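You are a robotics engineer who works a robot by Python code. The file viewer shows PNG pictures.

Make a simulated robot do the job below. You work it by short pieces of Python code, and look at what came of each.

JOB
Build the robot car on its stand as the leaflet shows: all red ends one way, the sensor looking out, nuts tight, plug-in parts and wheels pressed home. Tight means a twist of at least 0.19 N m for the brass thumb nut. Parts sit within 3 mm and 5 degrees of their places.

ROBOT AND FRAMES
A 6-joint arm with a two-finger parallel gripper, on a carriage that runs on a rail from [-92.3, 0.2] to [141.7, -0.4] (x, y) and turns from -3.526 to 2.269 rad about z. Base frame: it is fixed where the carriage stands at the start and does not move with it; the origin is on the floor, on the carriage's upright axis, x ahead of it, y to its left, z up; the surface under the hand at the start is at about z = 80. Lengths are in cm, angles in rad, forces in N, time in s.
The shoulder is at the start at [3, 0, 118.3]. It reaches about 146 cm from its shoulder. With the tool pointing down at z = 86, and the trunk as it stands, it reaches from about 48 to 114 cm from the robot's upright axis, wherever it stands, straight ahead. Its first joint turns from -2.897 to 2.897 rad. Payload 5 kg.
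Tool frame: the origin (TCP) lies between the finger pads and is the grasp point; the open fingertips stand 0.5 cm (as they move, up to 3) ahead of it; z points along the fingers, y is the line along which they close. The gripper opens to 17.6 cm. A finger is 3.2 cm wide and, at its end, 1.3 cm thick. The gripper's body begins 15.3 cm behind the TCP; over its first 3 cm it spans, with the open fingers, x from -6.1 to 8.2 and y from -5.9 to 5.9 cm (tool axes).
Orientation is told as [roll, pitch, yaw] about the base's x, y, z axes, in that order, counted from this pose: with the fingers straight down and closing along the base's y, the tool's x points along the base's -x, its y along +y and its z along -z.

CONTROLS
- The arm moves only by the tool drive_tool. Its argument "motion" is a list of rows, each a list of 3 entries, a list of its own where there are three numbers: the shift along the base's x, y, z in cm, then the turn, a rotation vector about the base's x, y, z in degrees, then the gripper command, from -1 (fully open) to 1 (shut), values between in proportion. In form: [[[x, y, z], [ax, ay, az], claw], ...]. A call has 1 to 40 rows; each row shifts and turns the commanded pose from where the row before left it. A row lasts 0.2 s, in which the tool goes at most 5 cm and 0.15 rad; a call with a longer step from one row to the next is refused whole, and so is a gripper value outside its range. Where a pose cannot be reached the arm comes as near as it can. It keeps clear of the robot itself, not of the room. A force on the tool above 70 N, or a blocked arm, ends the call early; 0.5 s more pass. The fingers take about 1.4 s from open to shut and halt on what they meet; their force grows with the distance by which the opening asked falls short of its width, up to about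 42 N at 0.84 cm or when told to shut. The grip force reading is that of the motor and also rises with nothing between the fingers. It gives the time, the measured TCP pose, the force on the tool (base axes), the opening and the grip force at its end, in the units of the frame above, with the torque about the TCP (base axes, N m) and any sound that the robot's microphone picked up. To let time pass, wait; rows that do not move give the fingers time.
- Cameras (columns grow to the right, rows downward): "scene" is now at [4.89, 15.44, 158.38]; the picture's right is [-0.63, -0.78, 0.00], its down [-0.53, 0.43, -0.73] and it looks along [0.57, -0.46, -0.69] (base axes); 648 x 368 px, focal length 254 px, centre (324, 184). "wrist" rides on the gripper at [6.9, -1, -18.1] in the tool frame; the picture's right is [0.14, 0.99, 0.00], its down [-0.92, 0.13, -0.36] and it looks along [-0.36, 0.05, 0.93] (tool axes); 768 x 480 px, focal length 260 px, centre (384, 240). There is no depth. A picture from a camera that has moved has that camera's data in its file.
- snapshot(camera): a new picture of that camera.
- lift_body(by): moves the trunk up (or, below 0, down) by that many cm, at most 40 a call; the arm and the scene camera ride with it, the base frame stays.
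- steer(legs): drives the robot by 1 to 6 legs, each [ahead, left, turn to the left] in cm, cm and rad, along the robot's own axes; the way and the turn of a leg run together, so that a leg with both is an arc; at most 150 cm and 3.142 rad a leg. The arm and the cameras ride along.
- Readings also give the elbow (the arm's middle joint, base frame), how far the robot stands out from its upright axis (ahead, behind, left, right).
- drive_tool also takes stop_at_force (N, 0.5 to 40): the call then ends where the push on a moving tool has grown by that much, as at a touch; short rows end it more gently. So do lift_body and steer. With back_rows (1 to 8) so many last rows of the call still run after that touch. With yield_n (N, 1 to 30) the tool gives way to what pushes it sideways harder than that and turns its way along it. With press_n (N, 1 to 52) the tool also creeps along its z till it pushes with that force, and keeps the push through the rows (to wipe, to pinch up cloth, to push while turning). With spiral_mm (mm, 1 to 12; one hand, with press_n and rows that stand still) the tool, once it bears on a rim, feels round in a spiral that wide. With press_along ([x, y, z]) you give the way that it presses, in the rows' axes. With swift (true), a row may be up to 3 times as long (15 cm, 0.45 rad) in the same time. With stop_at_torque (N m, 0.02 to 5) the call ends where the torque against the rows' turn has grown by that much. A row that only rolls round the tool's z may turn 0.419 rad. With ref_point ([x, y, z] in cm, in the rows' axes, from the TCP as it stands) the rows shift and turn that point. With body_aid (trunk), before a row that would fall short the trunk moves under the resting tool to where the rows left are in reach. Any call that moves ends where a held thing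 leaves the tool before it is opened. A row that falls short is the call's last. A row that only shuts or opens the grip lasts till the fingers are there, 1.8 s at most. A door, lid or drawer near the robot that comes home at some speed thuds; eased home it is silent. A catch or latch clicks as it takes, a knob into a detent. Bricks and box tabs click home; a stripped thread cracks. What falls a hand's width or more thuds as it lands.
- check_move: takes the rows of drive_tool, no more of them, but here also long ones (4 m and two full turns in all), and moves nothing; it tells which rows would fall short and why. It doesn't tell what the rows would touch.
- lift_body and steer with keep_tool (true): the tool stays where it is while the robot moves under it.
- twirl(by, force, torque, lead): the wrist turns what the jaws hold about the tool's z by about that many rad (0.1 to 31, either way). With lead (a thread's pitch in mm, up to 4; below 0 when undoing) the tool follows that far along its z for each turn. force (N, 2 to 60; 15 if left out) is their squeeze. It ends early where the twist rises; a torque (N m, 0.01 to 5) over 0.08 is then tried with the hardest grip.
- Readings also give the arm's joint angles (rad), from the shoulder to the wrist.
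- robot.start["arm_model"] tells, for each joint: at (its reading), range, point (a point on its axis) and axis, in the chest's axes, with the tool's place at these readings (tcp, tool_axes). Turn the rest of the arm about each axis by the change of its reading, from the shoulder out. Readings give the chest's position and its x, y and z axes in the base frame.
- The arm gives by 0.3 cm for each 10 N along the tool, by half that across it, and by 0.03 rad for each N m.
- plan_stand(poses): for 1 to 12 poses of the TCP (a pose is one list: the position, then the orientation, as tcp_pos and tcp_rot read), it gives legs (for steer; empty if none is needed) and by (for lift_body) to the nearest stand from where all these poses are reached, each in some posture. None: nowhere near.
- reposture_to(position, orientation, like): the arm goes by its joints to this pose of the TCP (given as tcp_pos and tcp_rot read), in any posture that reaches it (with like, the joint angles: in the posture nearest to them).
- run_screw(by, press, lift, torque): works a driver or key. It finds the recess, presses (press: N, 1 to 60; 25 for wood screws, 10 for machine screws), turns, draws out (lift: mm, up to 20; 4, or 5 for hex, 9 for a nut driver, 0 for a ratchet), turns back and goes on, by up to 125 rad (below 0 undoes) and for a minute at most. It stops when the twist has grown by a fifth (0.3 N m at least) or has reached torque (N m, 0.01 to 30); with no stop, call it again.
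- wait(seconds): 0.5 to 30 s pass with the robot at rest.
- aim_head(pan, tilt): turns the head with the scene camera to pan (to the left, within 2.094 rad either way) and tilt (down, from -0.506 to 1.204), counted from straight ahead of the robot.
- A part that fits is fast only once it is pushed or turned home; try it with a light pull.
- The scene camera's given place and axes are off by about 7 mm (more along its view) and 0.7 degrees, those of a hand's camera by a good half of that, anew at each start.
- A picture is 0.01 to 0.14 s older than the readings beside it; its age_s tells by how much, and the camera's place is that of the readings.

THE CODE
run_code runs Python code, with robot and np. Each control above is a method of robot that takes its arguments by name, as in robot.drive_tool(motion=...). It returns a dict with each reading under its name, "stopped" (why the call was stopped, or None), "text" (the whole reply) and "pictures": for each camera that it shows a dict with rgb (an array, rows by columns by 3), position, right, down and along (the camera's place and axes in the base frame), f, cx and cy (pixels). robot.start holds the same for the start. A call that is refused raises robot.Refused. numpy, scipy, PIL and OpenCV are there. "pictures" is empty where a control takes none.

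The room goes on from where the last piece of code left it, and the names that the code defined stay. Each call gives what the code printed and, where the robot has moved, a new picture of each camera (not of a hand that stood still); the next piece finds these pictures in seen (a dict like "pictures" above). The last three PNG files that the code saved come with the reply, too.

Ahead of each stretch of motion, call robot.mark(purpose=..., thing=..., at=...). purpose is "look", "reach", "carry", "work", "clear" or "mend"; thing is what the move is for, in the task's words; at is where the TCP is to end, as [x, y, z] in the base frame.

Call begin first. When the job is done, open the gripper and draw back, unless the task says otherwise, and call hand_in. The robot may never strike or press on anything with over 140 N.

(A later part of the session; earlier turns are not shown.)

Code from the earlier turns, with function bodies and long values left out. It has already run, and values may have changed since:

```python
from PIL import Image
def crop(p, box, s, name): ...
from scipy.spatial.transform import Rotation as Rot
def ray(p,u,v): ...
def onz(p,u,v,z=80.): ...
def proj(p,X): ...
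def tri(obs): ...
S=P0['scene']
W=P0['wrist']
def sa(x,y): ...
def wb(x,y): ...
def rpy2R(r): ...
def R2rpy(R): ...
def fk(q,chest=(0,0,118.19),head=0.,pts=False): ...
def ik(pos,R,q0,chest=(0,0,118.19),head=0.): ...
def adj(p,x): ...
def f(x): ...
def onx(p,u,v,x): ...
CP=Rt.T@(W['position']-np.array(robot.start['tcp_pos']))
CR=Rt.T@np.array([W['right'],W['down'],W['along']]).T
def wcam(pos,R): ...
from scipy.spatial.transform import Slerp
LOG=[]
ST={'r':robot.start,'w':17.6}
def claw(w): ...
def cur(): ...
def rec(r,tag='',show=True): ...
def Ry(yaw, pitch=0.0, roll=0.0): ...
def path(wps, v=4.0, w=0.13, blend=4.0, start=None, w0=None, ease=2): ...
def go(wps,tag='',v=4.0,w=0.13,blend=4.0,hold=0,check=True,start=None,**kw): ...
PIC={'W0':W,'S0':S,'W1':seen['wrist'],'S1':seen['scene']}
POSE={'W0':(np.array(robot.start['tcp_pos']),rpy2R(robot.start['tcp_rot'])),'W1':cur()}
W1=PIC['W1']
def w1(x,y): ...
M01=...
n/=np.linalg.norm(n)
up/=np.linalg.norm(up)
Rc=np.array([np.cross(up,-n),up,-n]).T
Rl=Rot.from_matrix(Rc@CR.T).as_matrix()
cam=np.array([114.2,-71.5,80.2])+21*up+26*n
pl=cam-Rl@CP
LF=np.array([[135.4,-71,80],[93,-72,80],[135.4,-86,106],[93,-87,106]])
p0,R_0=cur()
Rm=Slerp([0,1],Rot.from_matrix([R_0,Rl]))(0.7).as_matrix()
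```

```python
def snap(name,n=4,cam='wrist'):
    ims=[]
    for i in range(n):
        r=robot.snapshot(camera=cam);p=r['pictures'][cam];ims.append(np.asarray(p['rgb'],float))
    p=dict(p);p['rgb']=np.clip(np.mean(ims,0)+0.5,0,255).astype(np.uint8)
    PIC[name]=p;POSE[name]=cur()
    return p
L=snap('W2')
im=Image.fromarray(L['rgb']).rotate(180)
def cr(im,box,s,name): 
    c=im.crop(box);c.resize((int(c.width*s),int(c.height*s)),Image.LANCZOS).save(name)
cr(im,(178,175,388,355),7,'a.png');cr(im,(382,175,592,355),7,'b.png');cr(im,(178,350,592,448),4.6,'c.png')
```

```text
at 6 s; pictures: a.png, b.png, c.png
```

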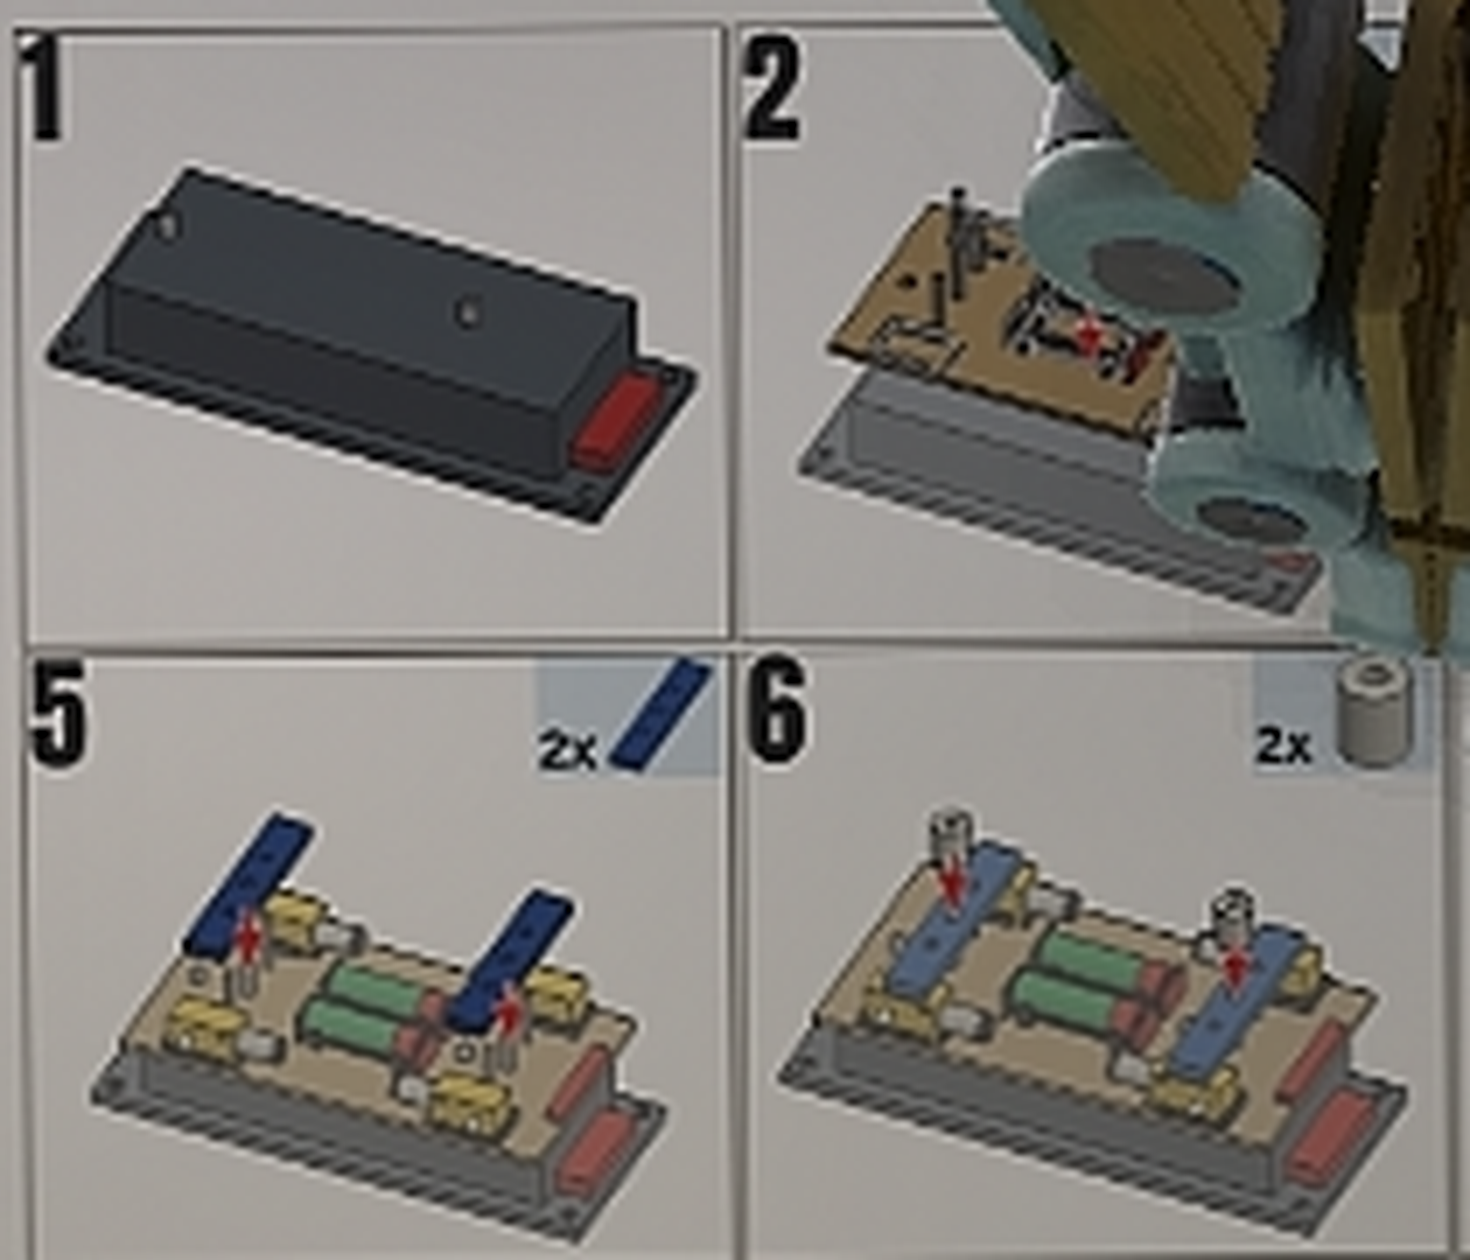

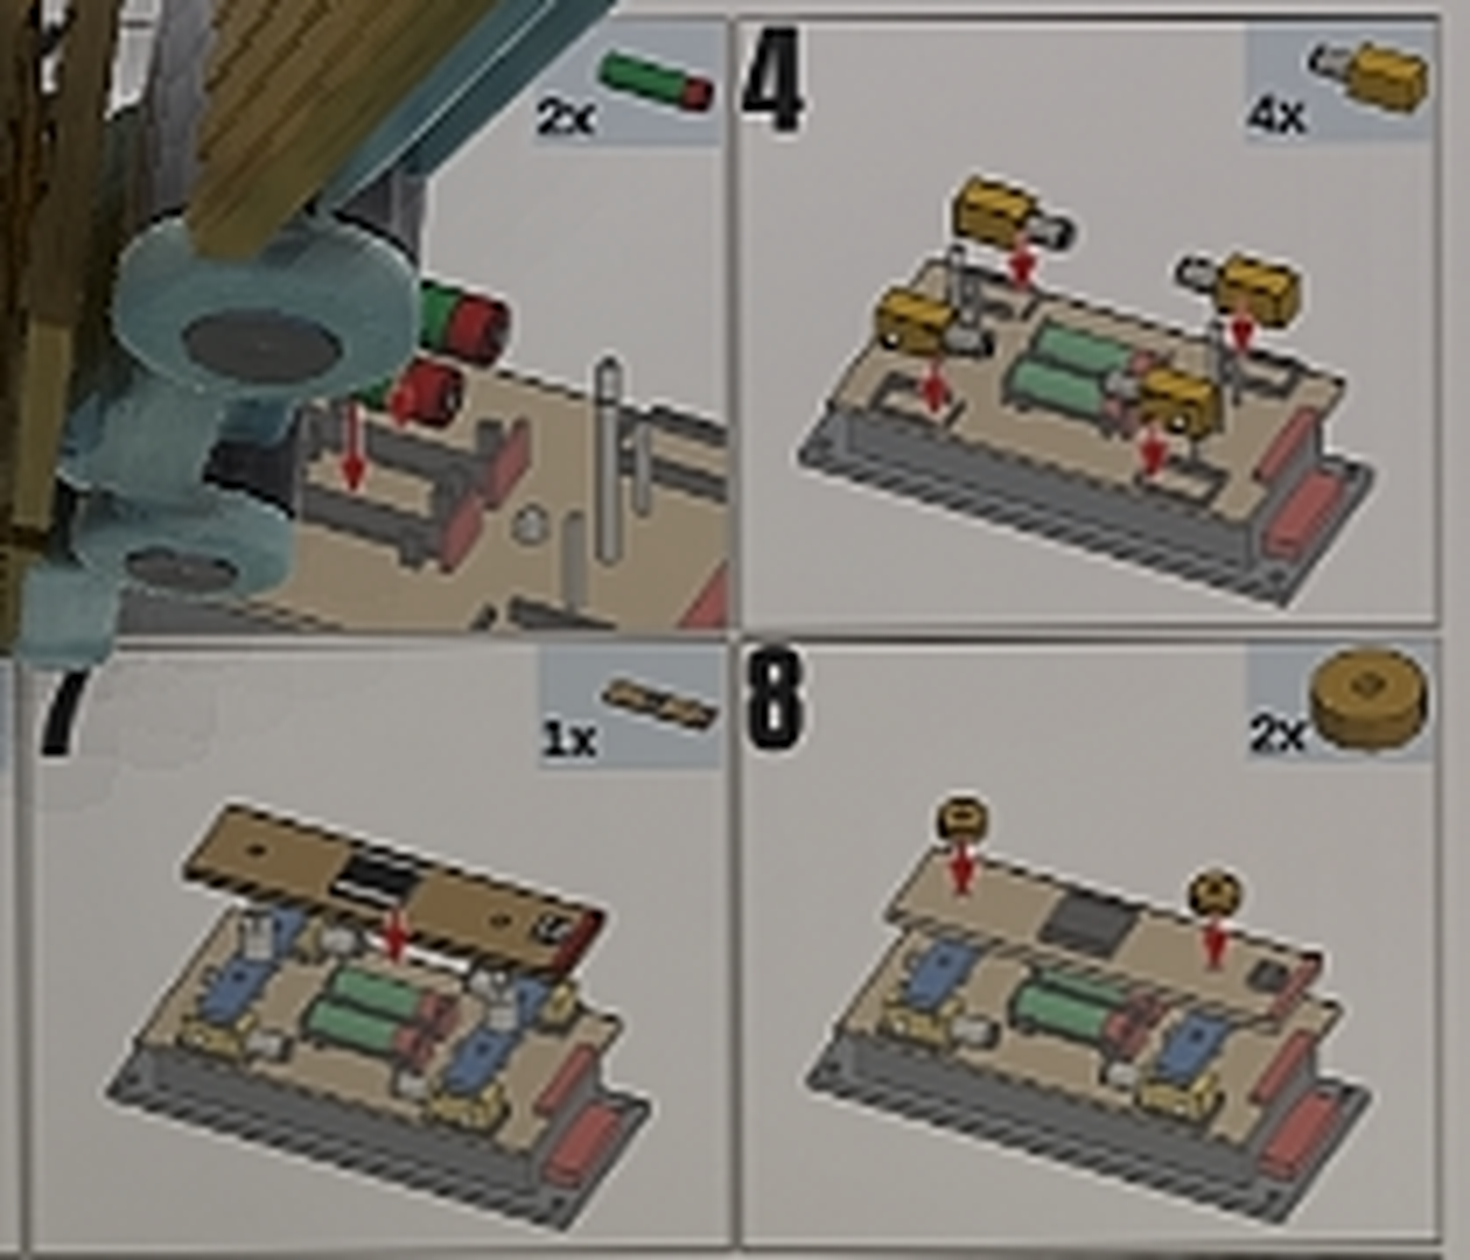

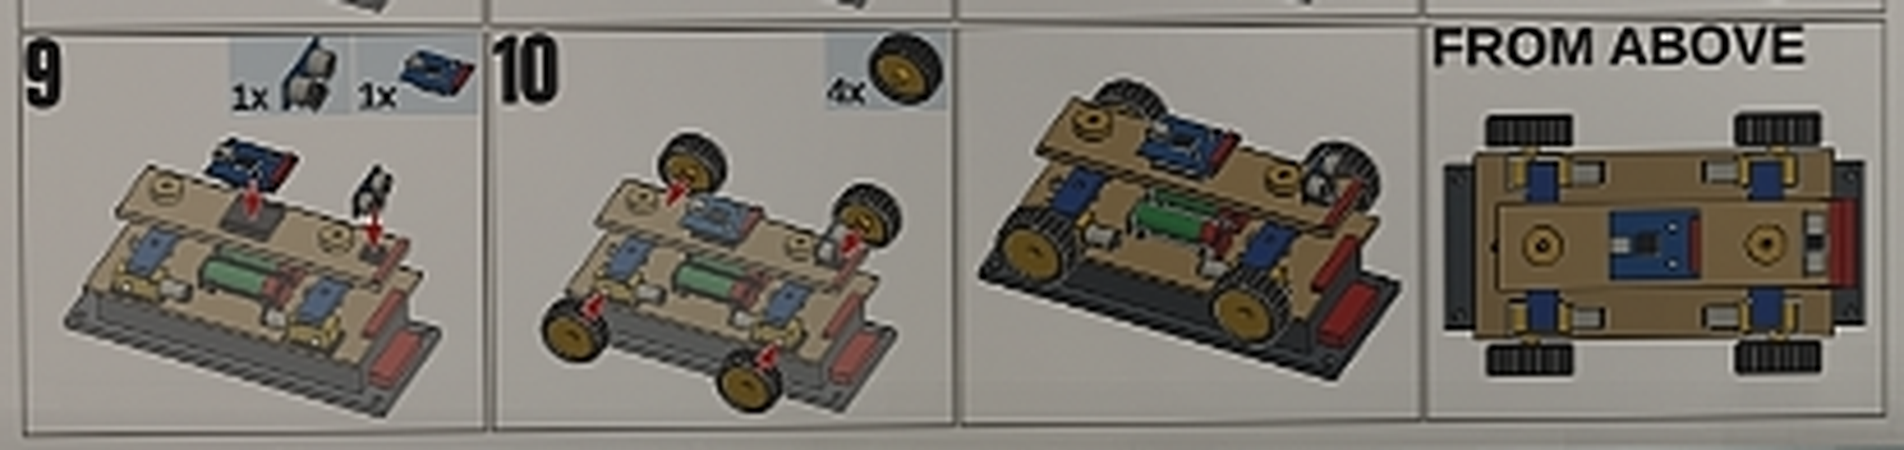

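```python
cr(im,(180,353,284,446),12,'a.png');cr(im,(385,353,592,446),8,'b.png')
cr(Image.fromarray(LOG[1]['r']['pictures']['scene']['rgb']),(260,100,520,270),6,'c.png')
PIC['S2']=LOG[1]['r']['pictures']['scene']
```

```text
Traceback (most recent call last):
  File "code10", line 3, in <module>
    cr(Image.fromarray(LOG[1]['r']['pictures']['scene']['rgb']),(260,100,520,270),6,'c.png')
                       ~~~~~~~~~~~~~~~~~~~~~~~^^^^^^^^^
KeyError: 'scene'
at 6 s; pictures: a.png, b.png
```

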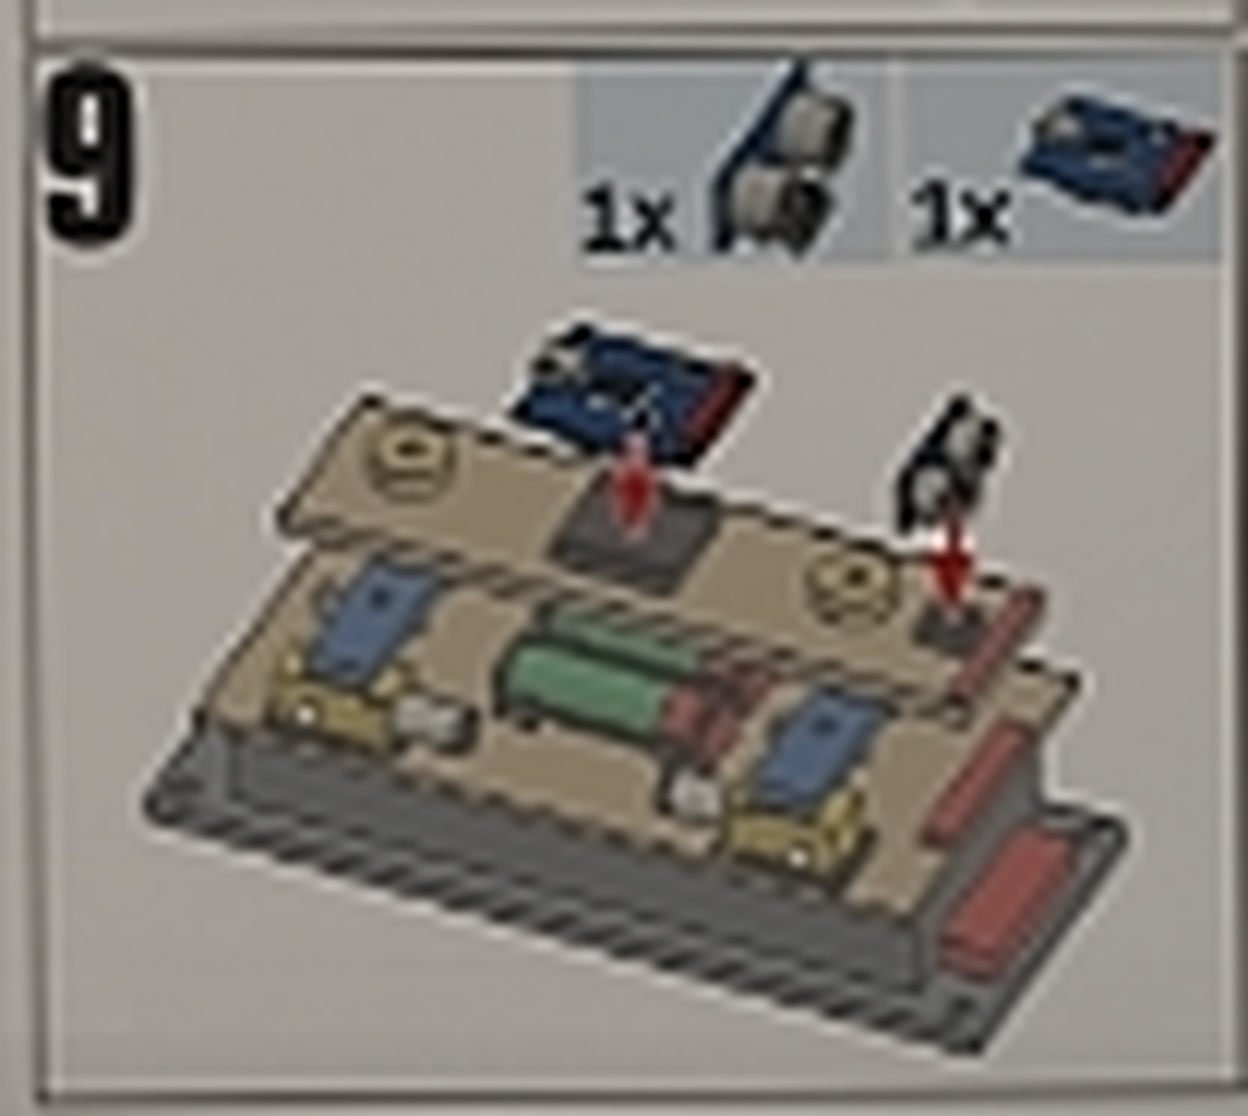

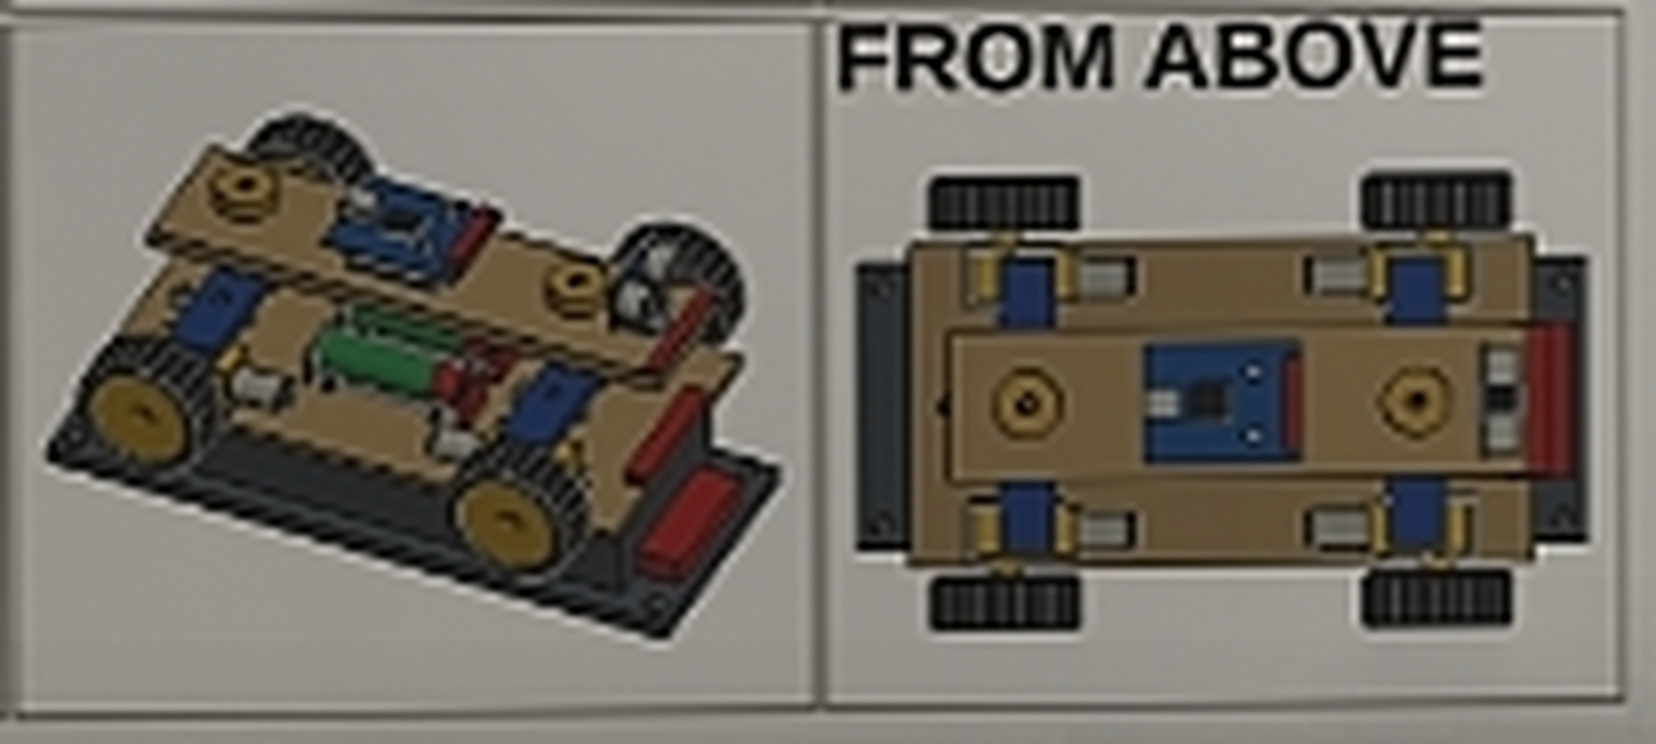

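```python
np.set_printoptions(precision=3, suppress=True, linewidth=160)
for k in ['W0','W1','W2']:
    p=PIC[k];pos,R=POSE[k]
    A=np.array([p['right'],p['down'],p['along']]).T
    print(k,R.T@(p['position']-pos),np.degrees(Rot.from_matrix(R.T@A@CR.T).as_rotvec()),p['position'],p['f'])
print(LOG[1]['r']['pictures'].keys(), seen.keys())
for i in range(3): print(robot.snapshot(camera='wrist')['pictures']['wrist']['position'])
def grid(p,box,s,name,step=10,marks=None):
    from PIL import ImageDraw
    im=Image.fromarray(np.asarray(p['rgb'])).crop(box);im=im.resize((int(im.width*s),int(im.height*s)),Image.BICUBIC)
    d=ImageDraw.Draw(im)
    if step:
        for u in range(-(-box[0]//step)*step,box[2],step):
            x=(u-box[0])*s;d.line([x,0,x,8],fill=(255,255,0));d.text((x+2,8),str(u),fill=(255,255,0))
        for v in range(-(-box[1]//step)*step,box[3],step):
            y=(v-box[1])*s;d.line([0,y,8,y],fill=(255,255,0));d.text((10,y-4),str(v),fill=(255,255,0))
    for m in (marks or []):
        m=np.atleast_2d(m);xy=[((u-box[0])*s,(v-box[1])*s) for u,v in m]
        if len(xy)==1:
            x,y=xy[0];d.line([x-5,y,x+5,y],fill=(255,0,255));d.line([x,y-5,x,y+5],fill=(255,0,255))
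        else: d.line(xy,fill=(255,0,255))
    if name: im.save(name)
    return im
grid(PIC['W2'],(320,200,450,330),9,'a.png')
grid(PIC['W1'],(140,190,280,330),8,'b.png');grid(PIC['W1'],(480,225,620,370),8,'c.png')
```

```text
W0 [  6.898  -1.11  -18.003] [ 0.  0. -0.] [ 60.11 -52.29 128.28] 260.3
W1 [  7.088  -0.886 -18.006] [-0.001  0.016 -0.009] [ 85.28 -52.2  128.25] 260.3
W2 [  6.919  -1.036 -17.978] [-0.277  0.16  -0.049] [113.74 -59.65 111.54] 260.3
dict_keys([]) dict_keys(['scene', 'wrist'])
[113.74 -59.65 111.54]
[113.74 -59.65 111.54]
[113.74 -59.65 111.54]
at 6 s; pictures: a.png, b.png, c.png
```

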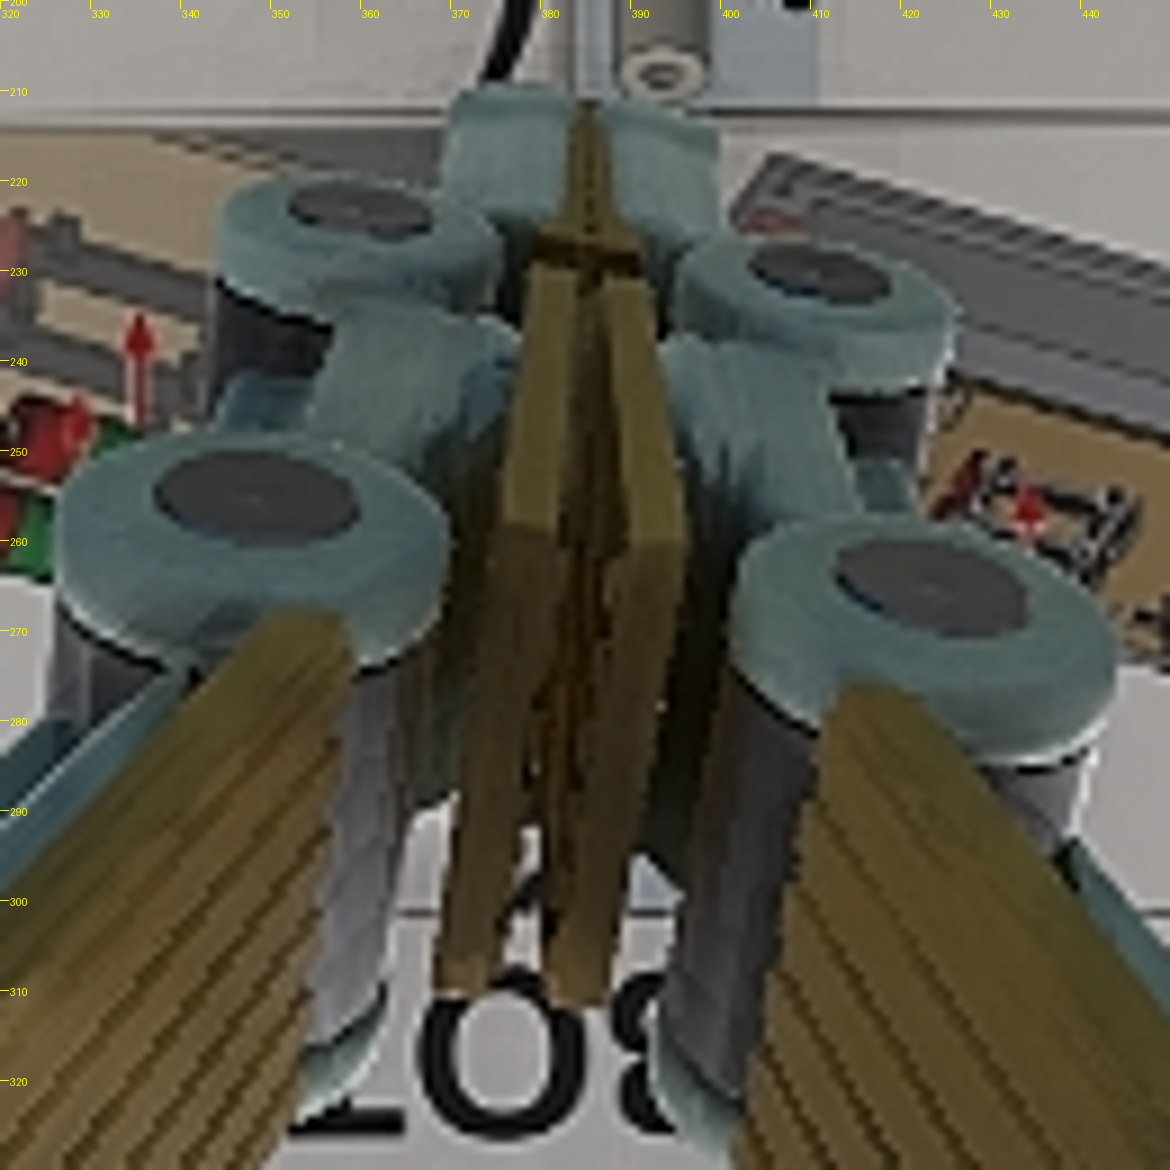

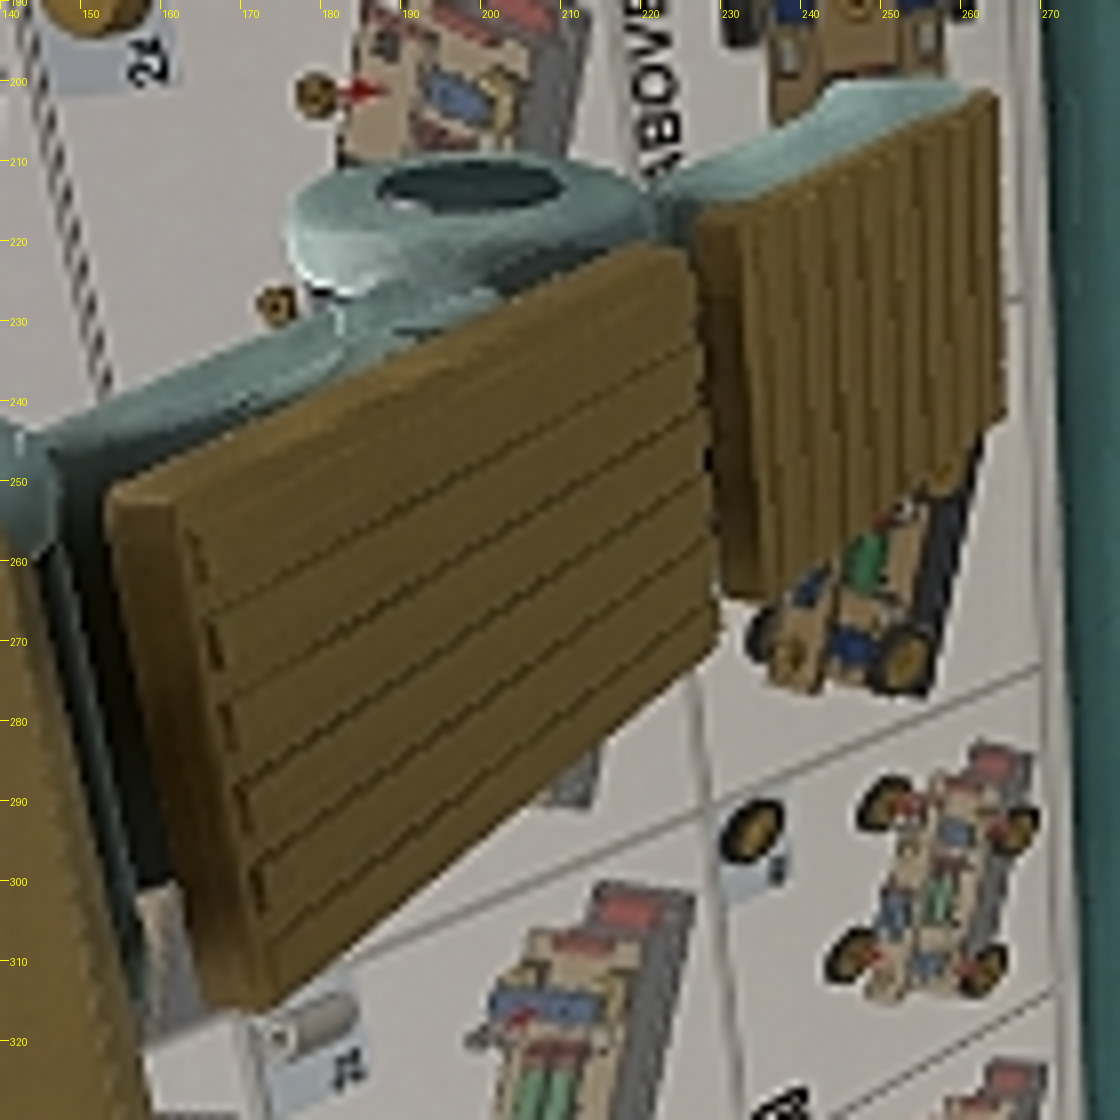

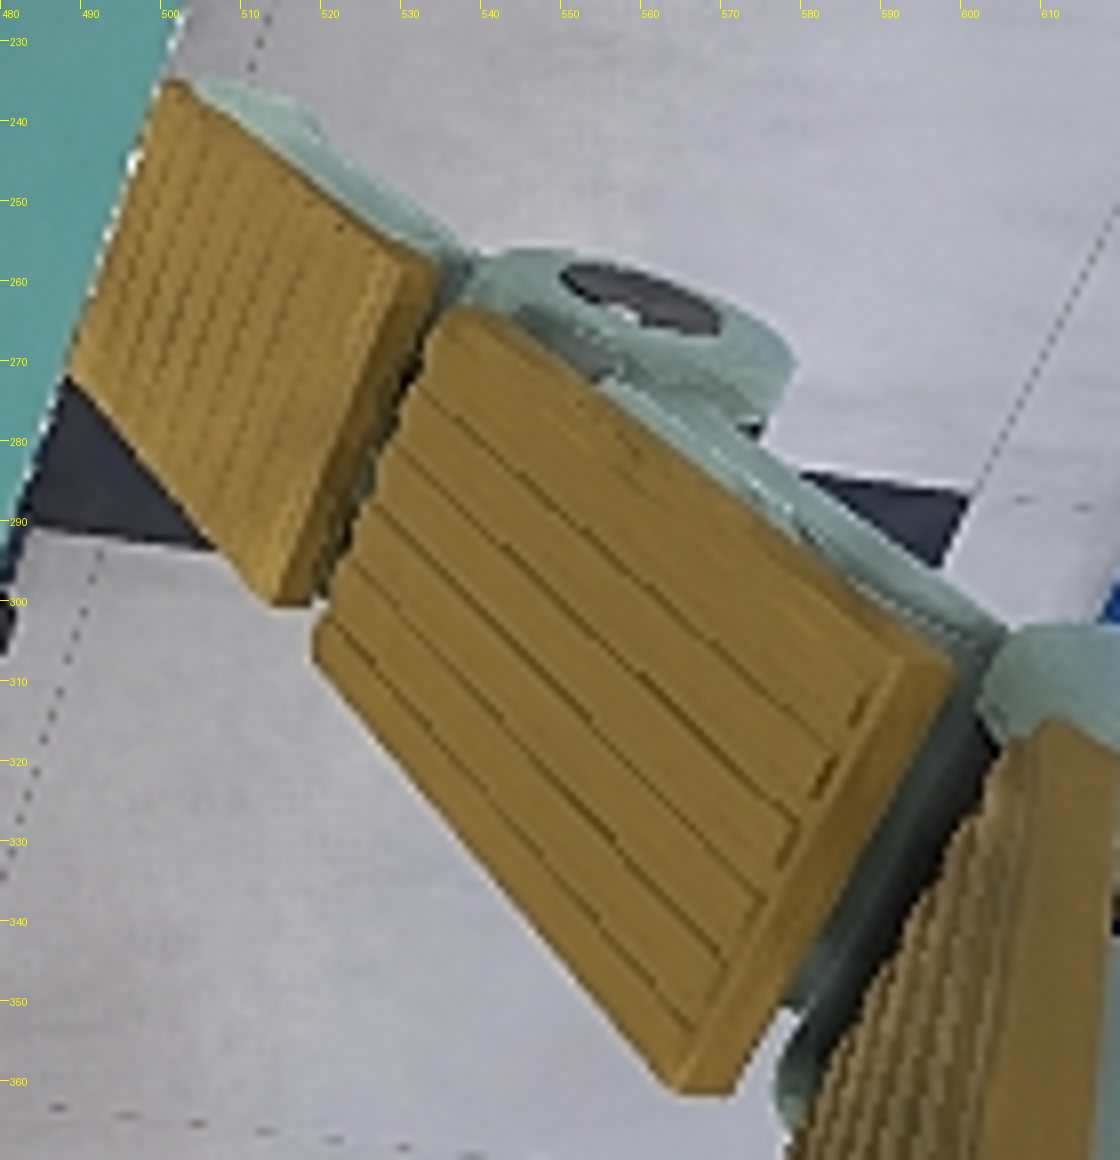

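```python
for k,r in [('W0',robot.start),('W1',LOG[0]['r']),('W2',LOG[1]['r'])]:
    ca=np.array(r['chest axes']);p,R=fk(r['joint angles'],r['chest position'],np.arctan2(ca[0,1],ca[0,0]))
    pc=PIC[k];A=np.array([pc['right'],pc['down'],pc['along']]).T
    Rc_=A@CR.T;pc_=pc['position']-Rc_@np.array([6.9,-1,-18.1])
    print(k,'fk',p,R2rpy(R),'cam',pc_,R2rpy(Rc_),'read',r['tcp_pos'],r['tcp_rot'])
c0=dict(position=np.array([6.9,-1,-18.1]),right=CR[:,0],down=CR[:,1],along=CR[:,2],f=260.3,cx=384,cy=240)
def ony(p,u,v,y):
    o,d=ray(p,u,v); return o+d*(y-o[1])/d[1]
for u,v,y in [(264.7,201.3,-8.8),(265.6,242,-8.8),(233,216,-8.8),(236.5,264.5,-8.8),(500.3,235.2,8.8),(488.2,271.8,8.8),(530,258,8.8),(514,300.5,8.8)]: print(ony(c0,u,v,y))
print(onx(c0,385.3,211.3,1.6),onx(c0,385.3,225,1.6))
import cv2
# leaflet plane rectification
def rect(p,O,ex,ey,wx,wy,s):
    gx,gy=np.meshgrid((np.arange(int(wx*s))+.5)/s,(np.arange(int(wy*s))+.5)/s)
    X=np.array(O)+gx[...,None]*np.array(ex)+gy[...,None]*np.array(ey)
    uv=proj(p,X.reshape(-1,3)).reshape(gx.shape+(2,)).astype(np.float32)-0.5
    return cv2.remap(np.asarray(p['rgb']),uv[...,0],uv[...,1],cv2.INTER_CUBIC)
ex=np.array([-1,-0.023,0]);ex/=np.linalg.norm(ex);ey=-(np.cross([0,0,1],ex)*0.5+np.array([0,0,.866]))
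O=np.array([135.4,-71.05,80.2])-30*ey
ims=[rect(PIC[k],O-ex-ey,ex,ey,44,32,14) for k in ['W0','W1','W2']]
Image.fromarray(np.hstack(ims)).save('a.png')
```

```text
W0 fk [ 66.935 -51.205 110.129] [0. 0. 0.] cam [ 66.992 -51.29  110.17 ] [-0.     0.001 -0.   ] read [66.99, -51.18, 110.27] [0.0, 0.001, 0.0]
W1 fk [ 92.112 -51.225 110.147] [-0.     0.002  0.002] cam [ 92.137 -51.185 110.133] [0.    0.002 0.002] read [92.33, -51.3, 110.23] [0.0, 0.002, 0.002]
W2 fk [114.083 -76.207 101.651] [ 0.117 -0.66  -1.735] cam [114.189 -76.315 101.624] [ 0.12  -0.657 -1.735] read [114.12, -76.28, 101.77] [0.116, -0.66, -1.736]
[ 1.627 -8.8   -0.   ]
[-1.483 -8.8   -0.036]
[ 1.737 -8.8   -4.115]
[-1.301 -8.8   -4.123]
[1.255 8.8   0.722]
[-1.978  8.8    0.768]
[ 1.362  8.8   -3.601]
[-1.74   8.8   -3.614]
[ 1.6   -0.19   1.849] [ 1.6   -0.2   -1.639]
at 6 s; pictures: a.png
```

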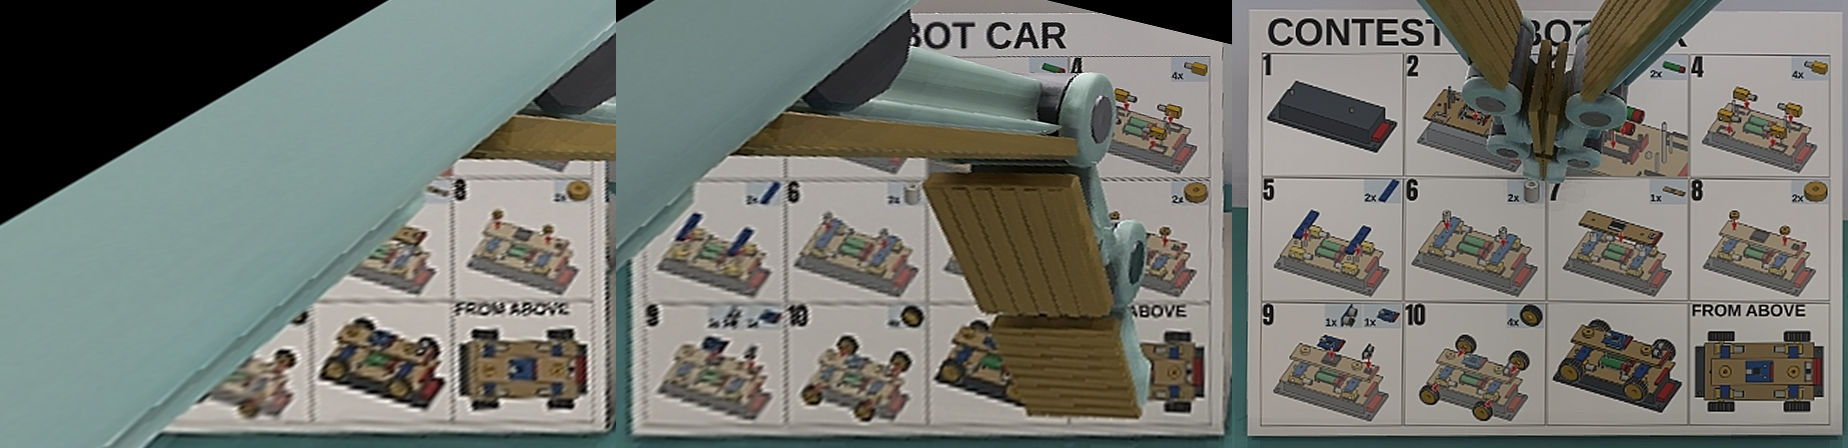

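```python
robot.mark(purpose='reach',thing='chassis plate',at=[65.3,-35.2,82.5])
r=go([([95,-50,96],Ry(-55),9)],'over stand')
snap('W3')
r=go([([66,-35.3,91],Ry(-9.5),15.4)],'over chassis')
snap('W4')
Image.fromarray(PIC['W3']['rgb']).resize((1536,960),Image.BICUBIC).save('a.png')
Image.fromarray(PIC['W4']['rgb']).resize((1536,960),Image.BICUBIC).save('b.png')
```

```text
2 over stand t 9.0 pos [94.96, -49.85, 95.97] rot [0.006, -0.009, -0.967] F [0.4, -0.1, 0.2] T [-0.03, 0.02, 0.02] w 8.96 gf 0.0 q [0.642, 0.773, 0.0, 1.649, 0.005, 0.707, 0.321]  
   > joints allow a turn about the tool's z of: [2.618, -3.316]
3 over chassis t 11.8 pos [66.11, -35.41, 90.86] rot [0.003, -0.001, -0.155] F [0.6, 0.1, 0.3] T [-0.04, 0.09, -0.01] w 15.61 gf 0.3 q [0.752, 0.588, 0.0, 2.393, 0.012, 0.164, -0.606]  
   > joints allow a turn about the tool's z of: [3.665, -2.443]
at 12 s; pictures: scene, wrist, a.png, b.png
```

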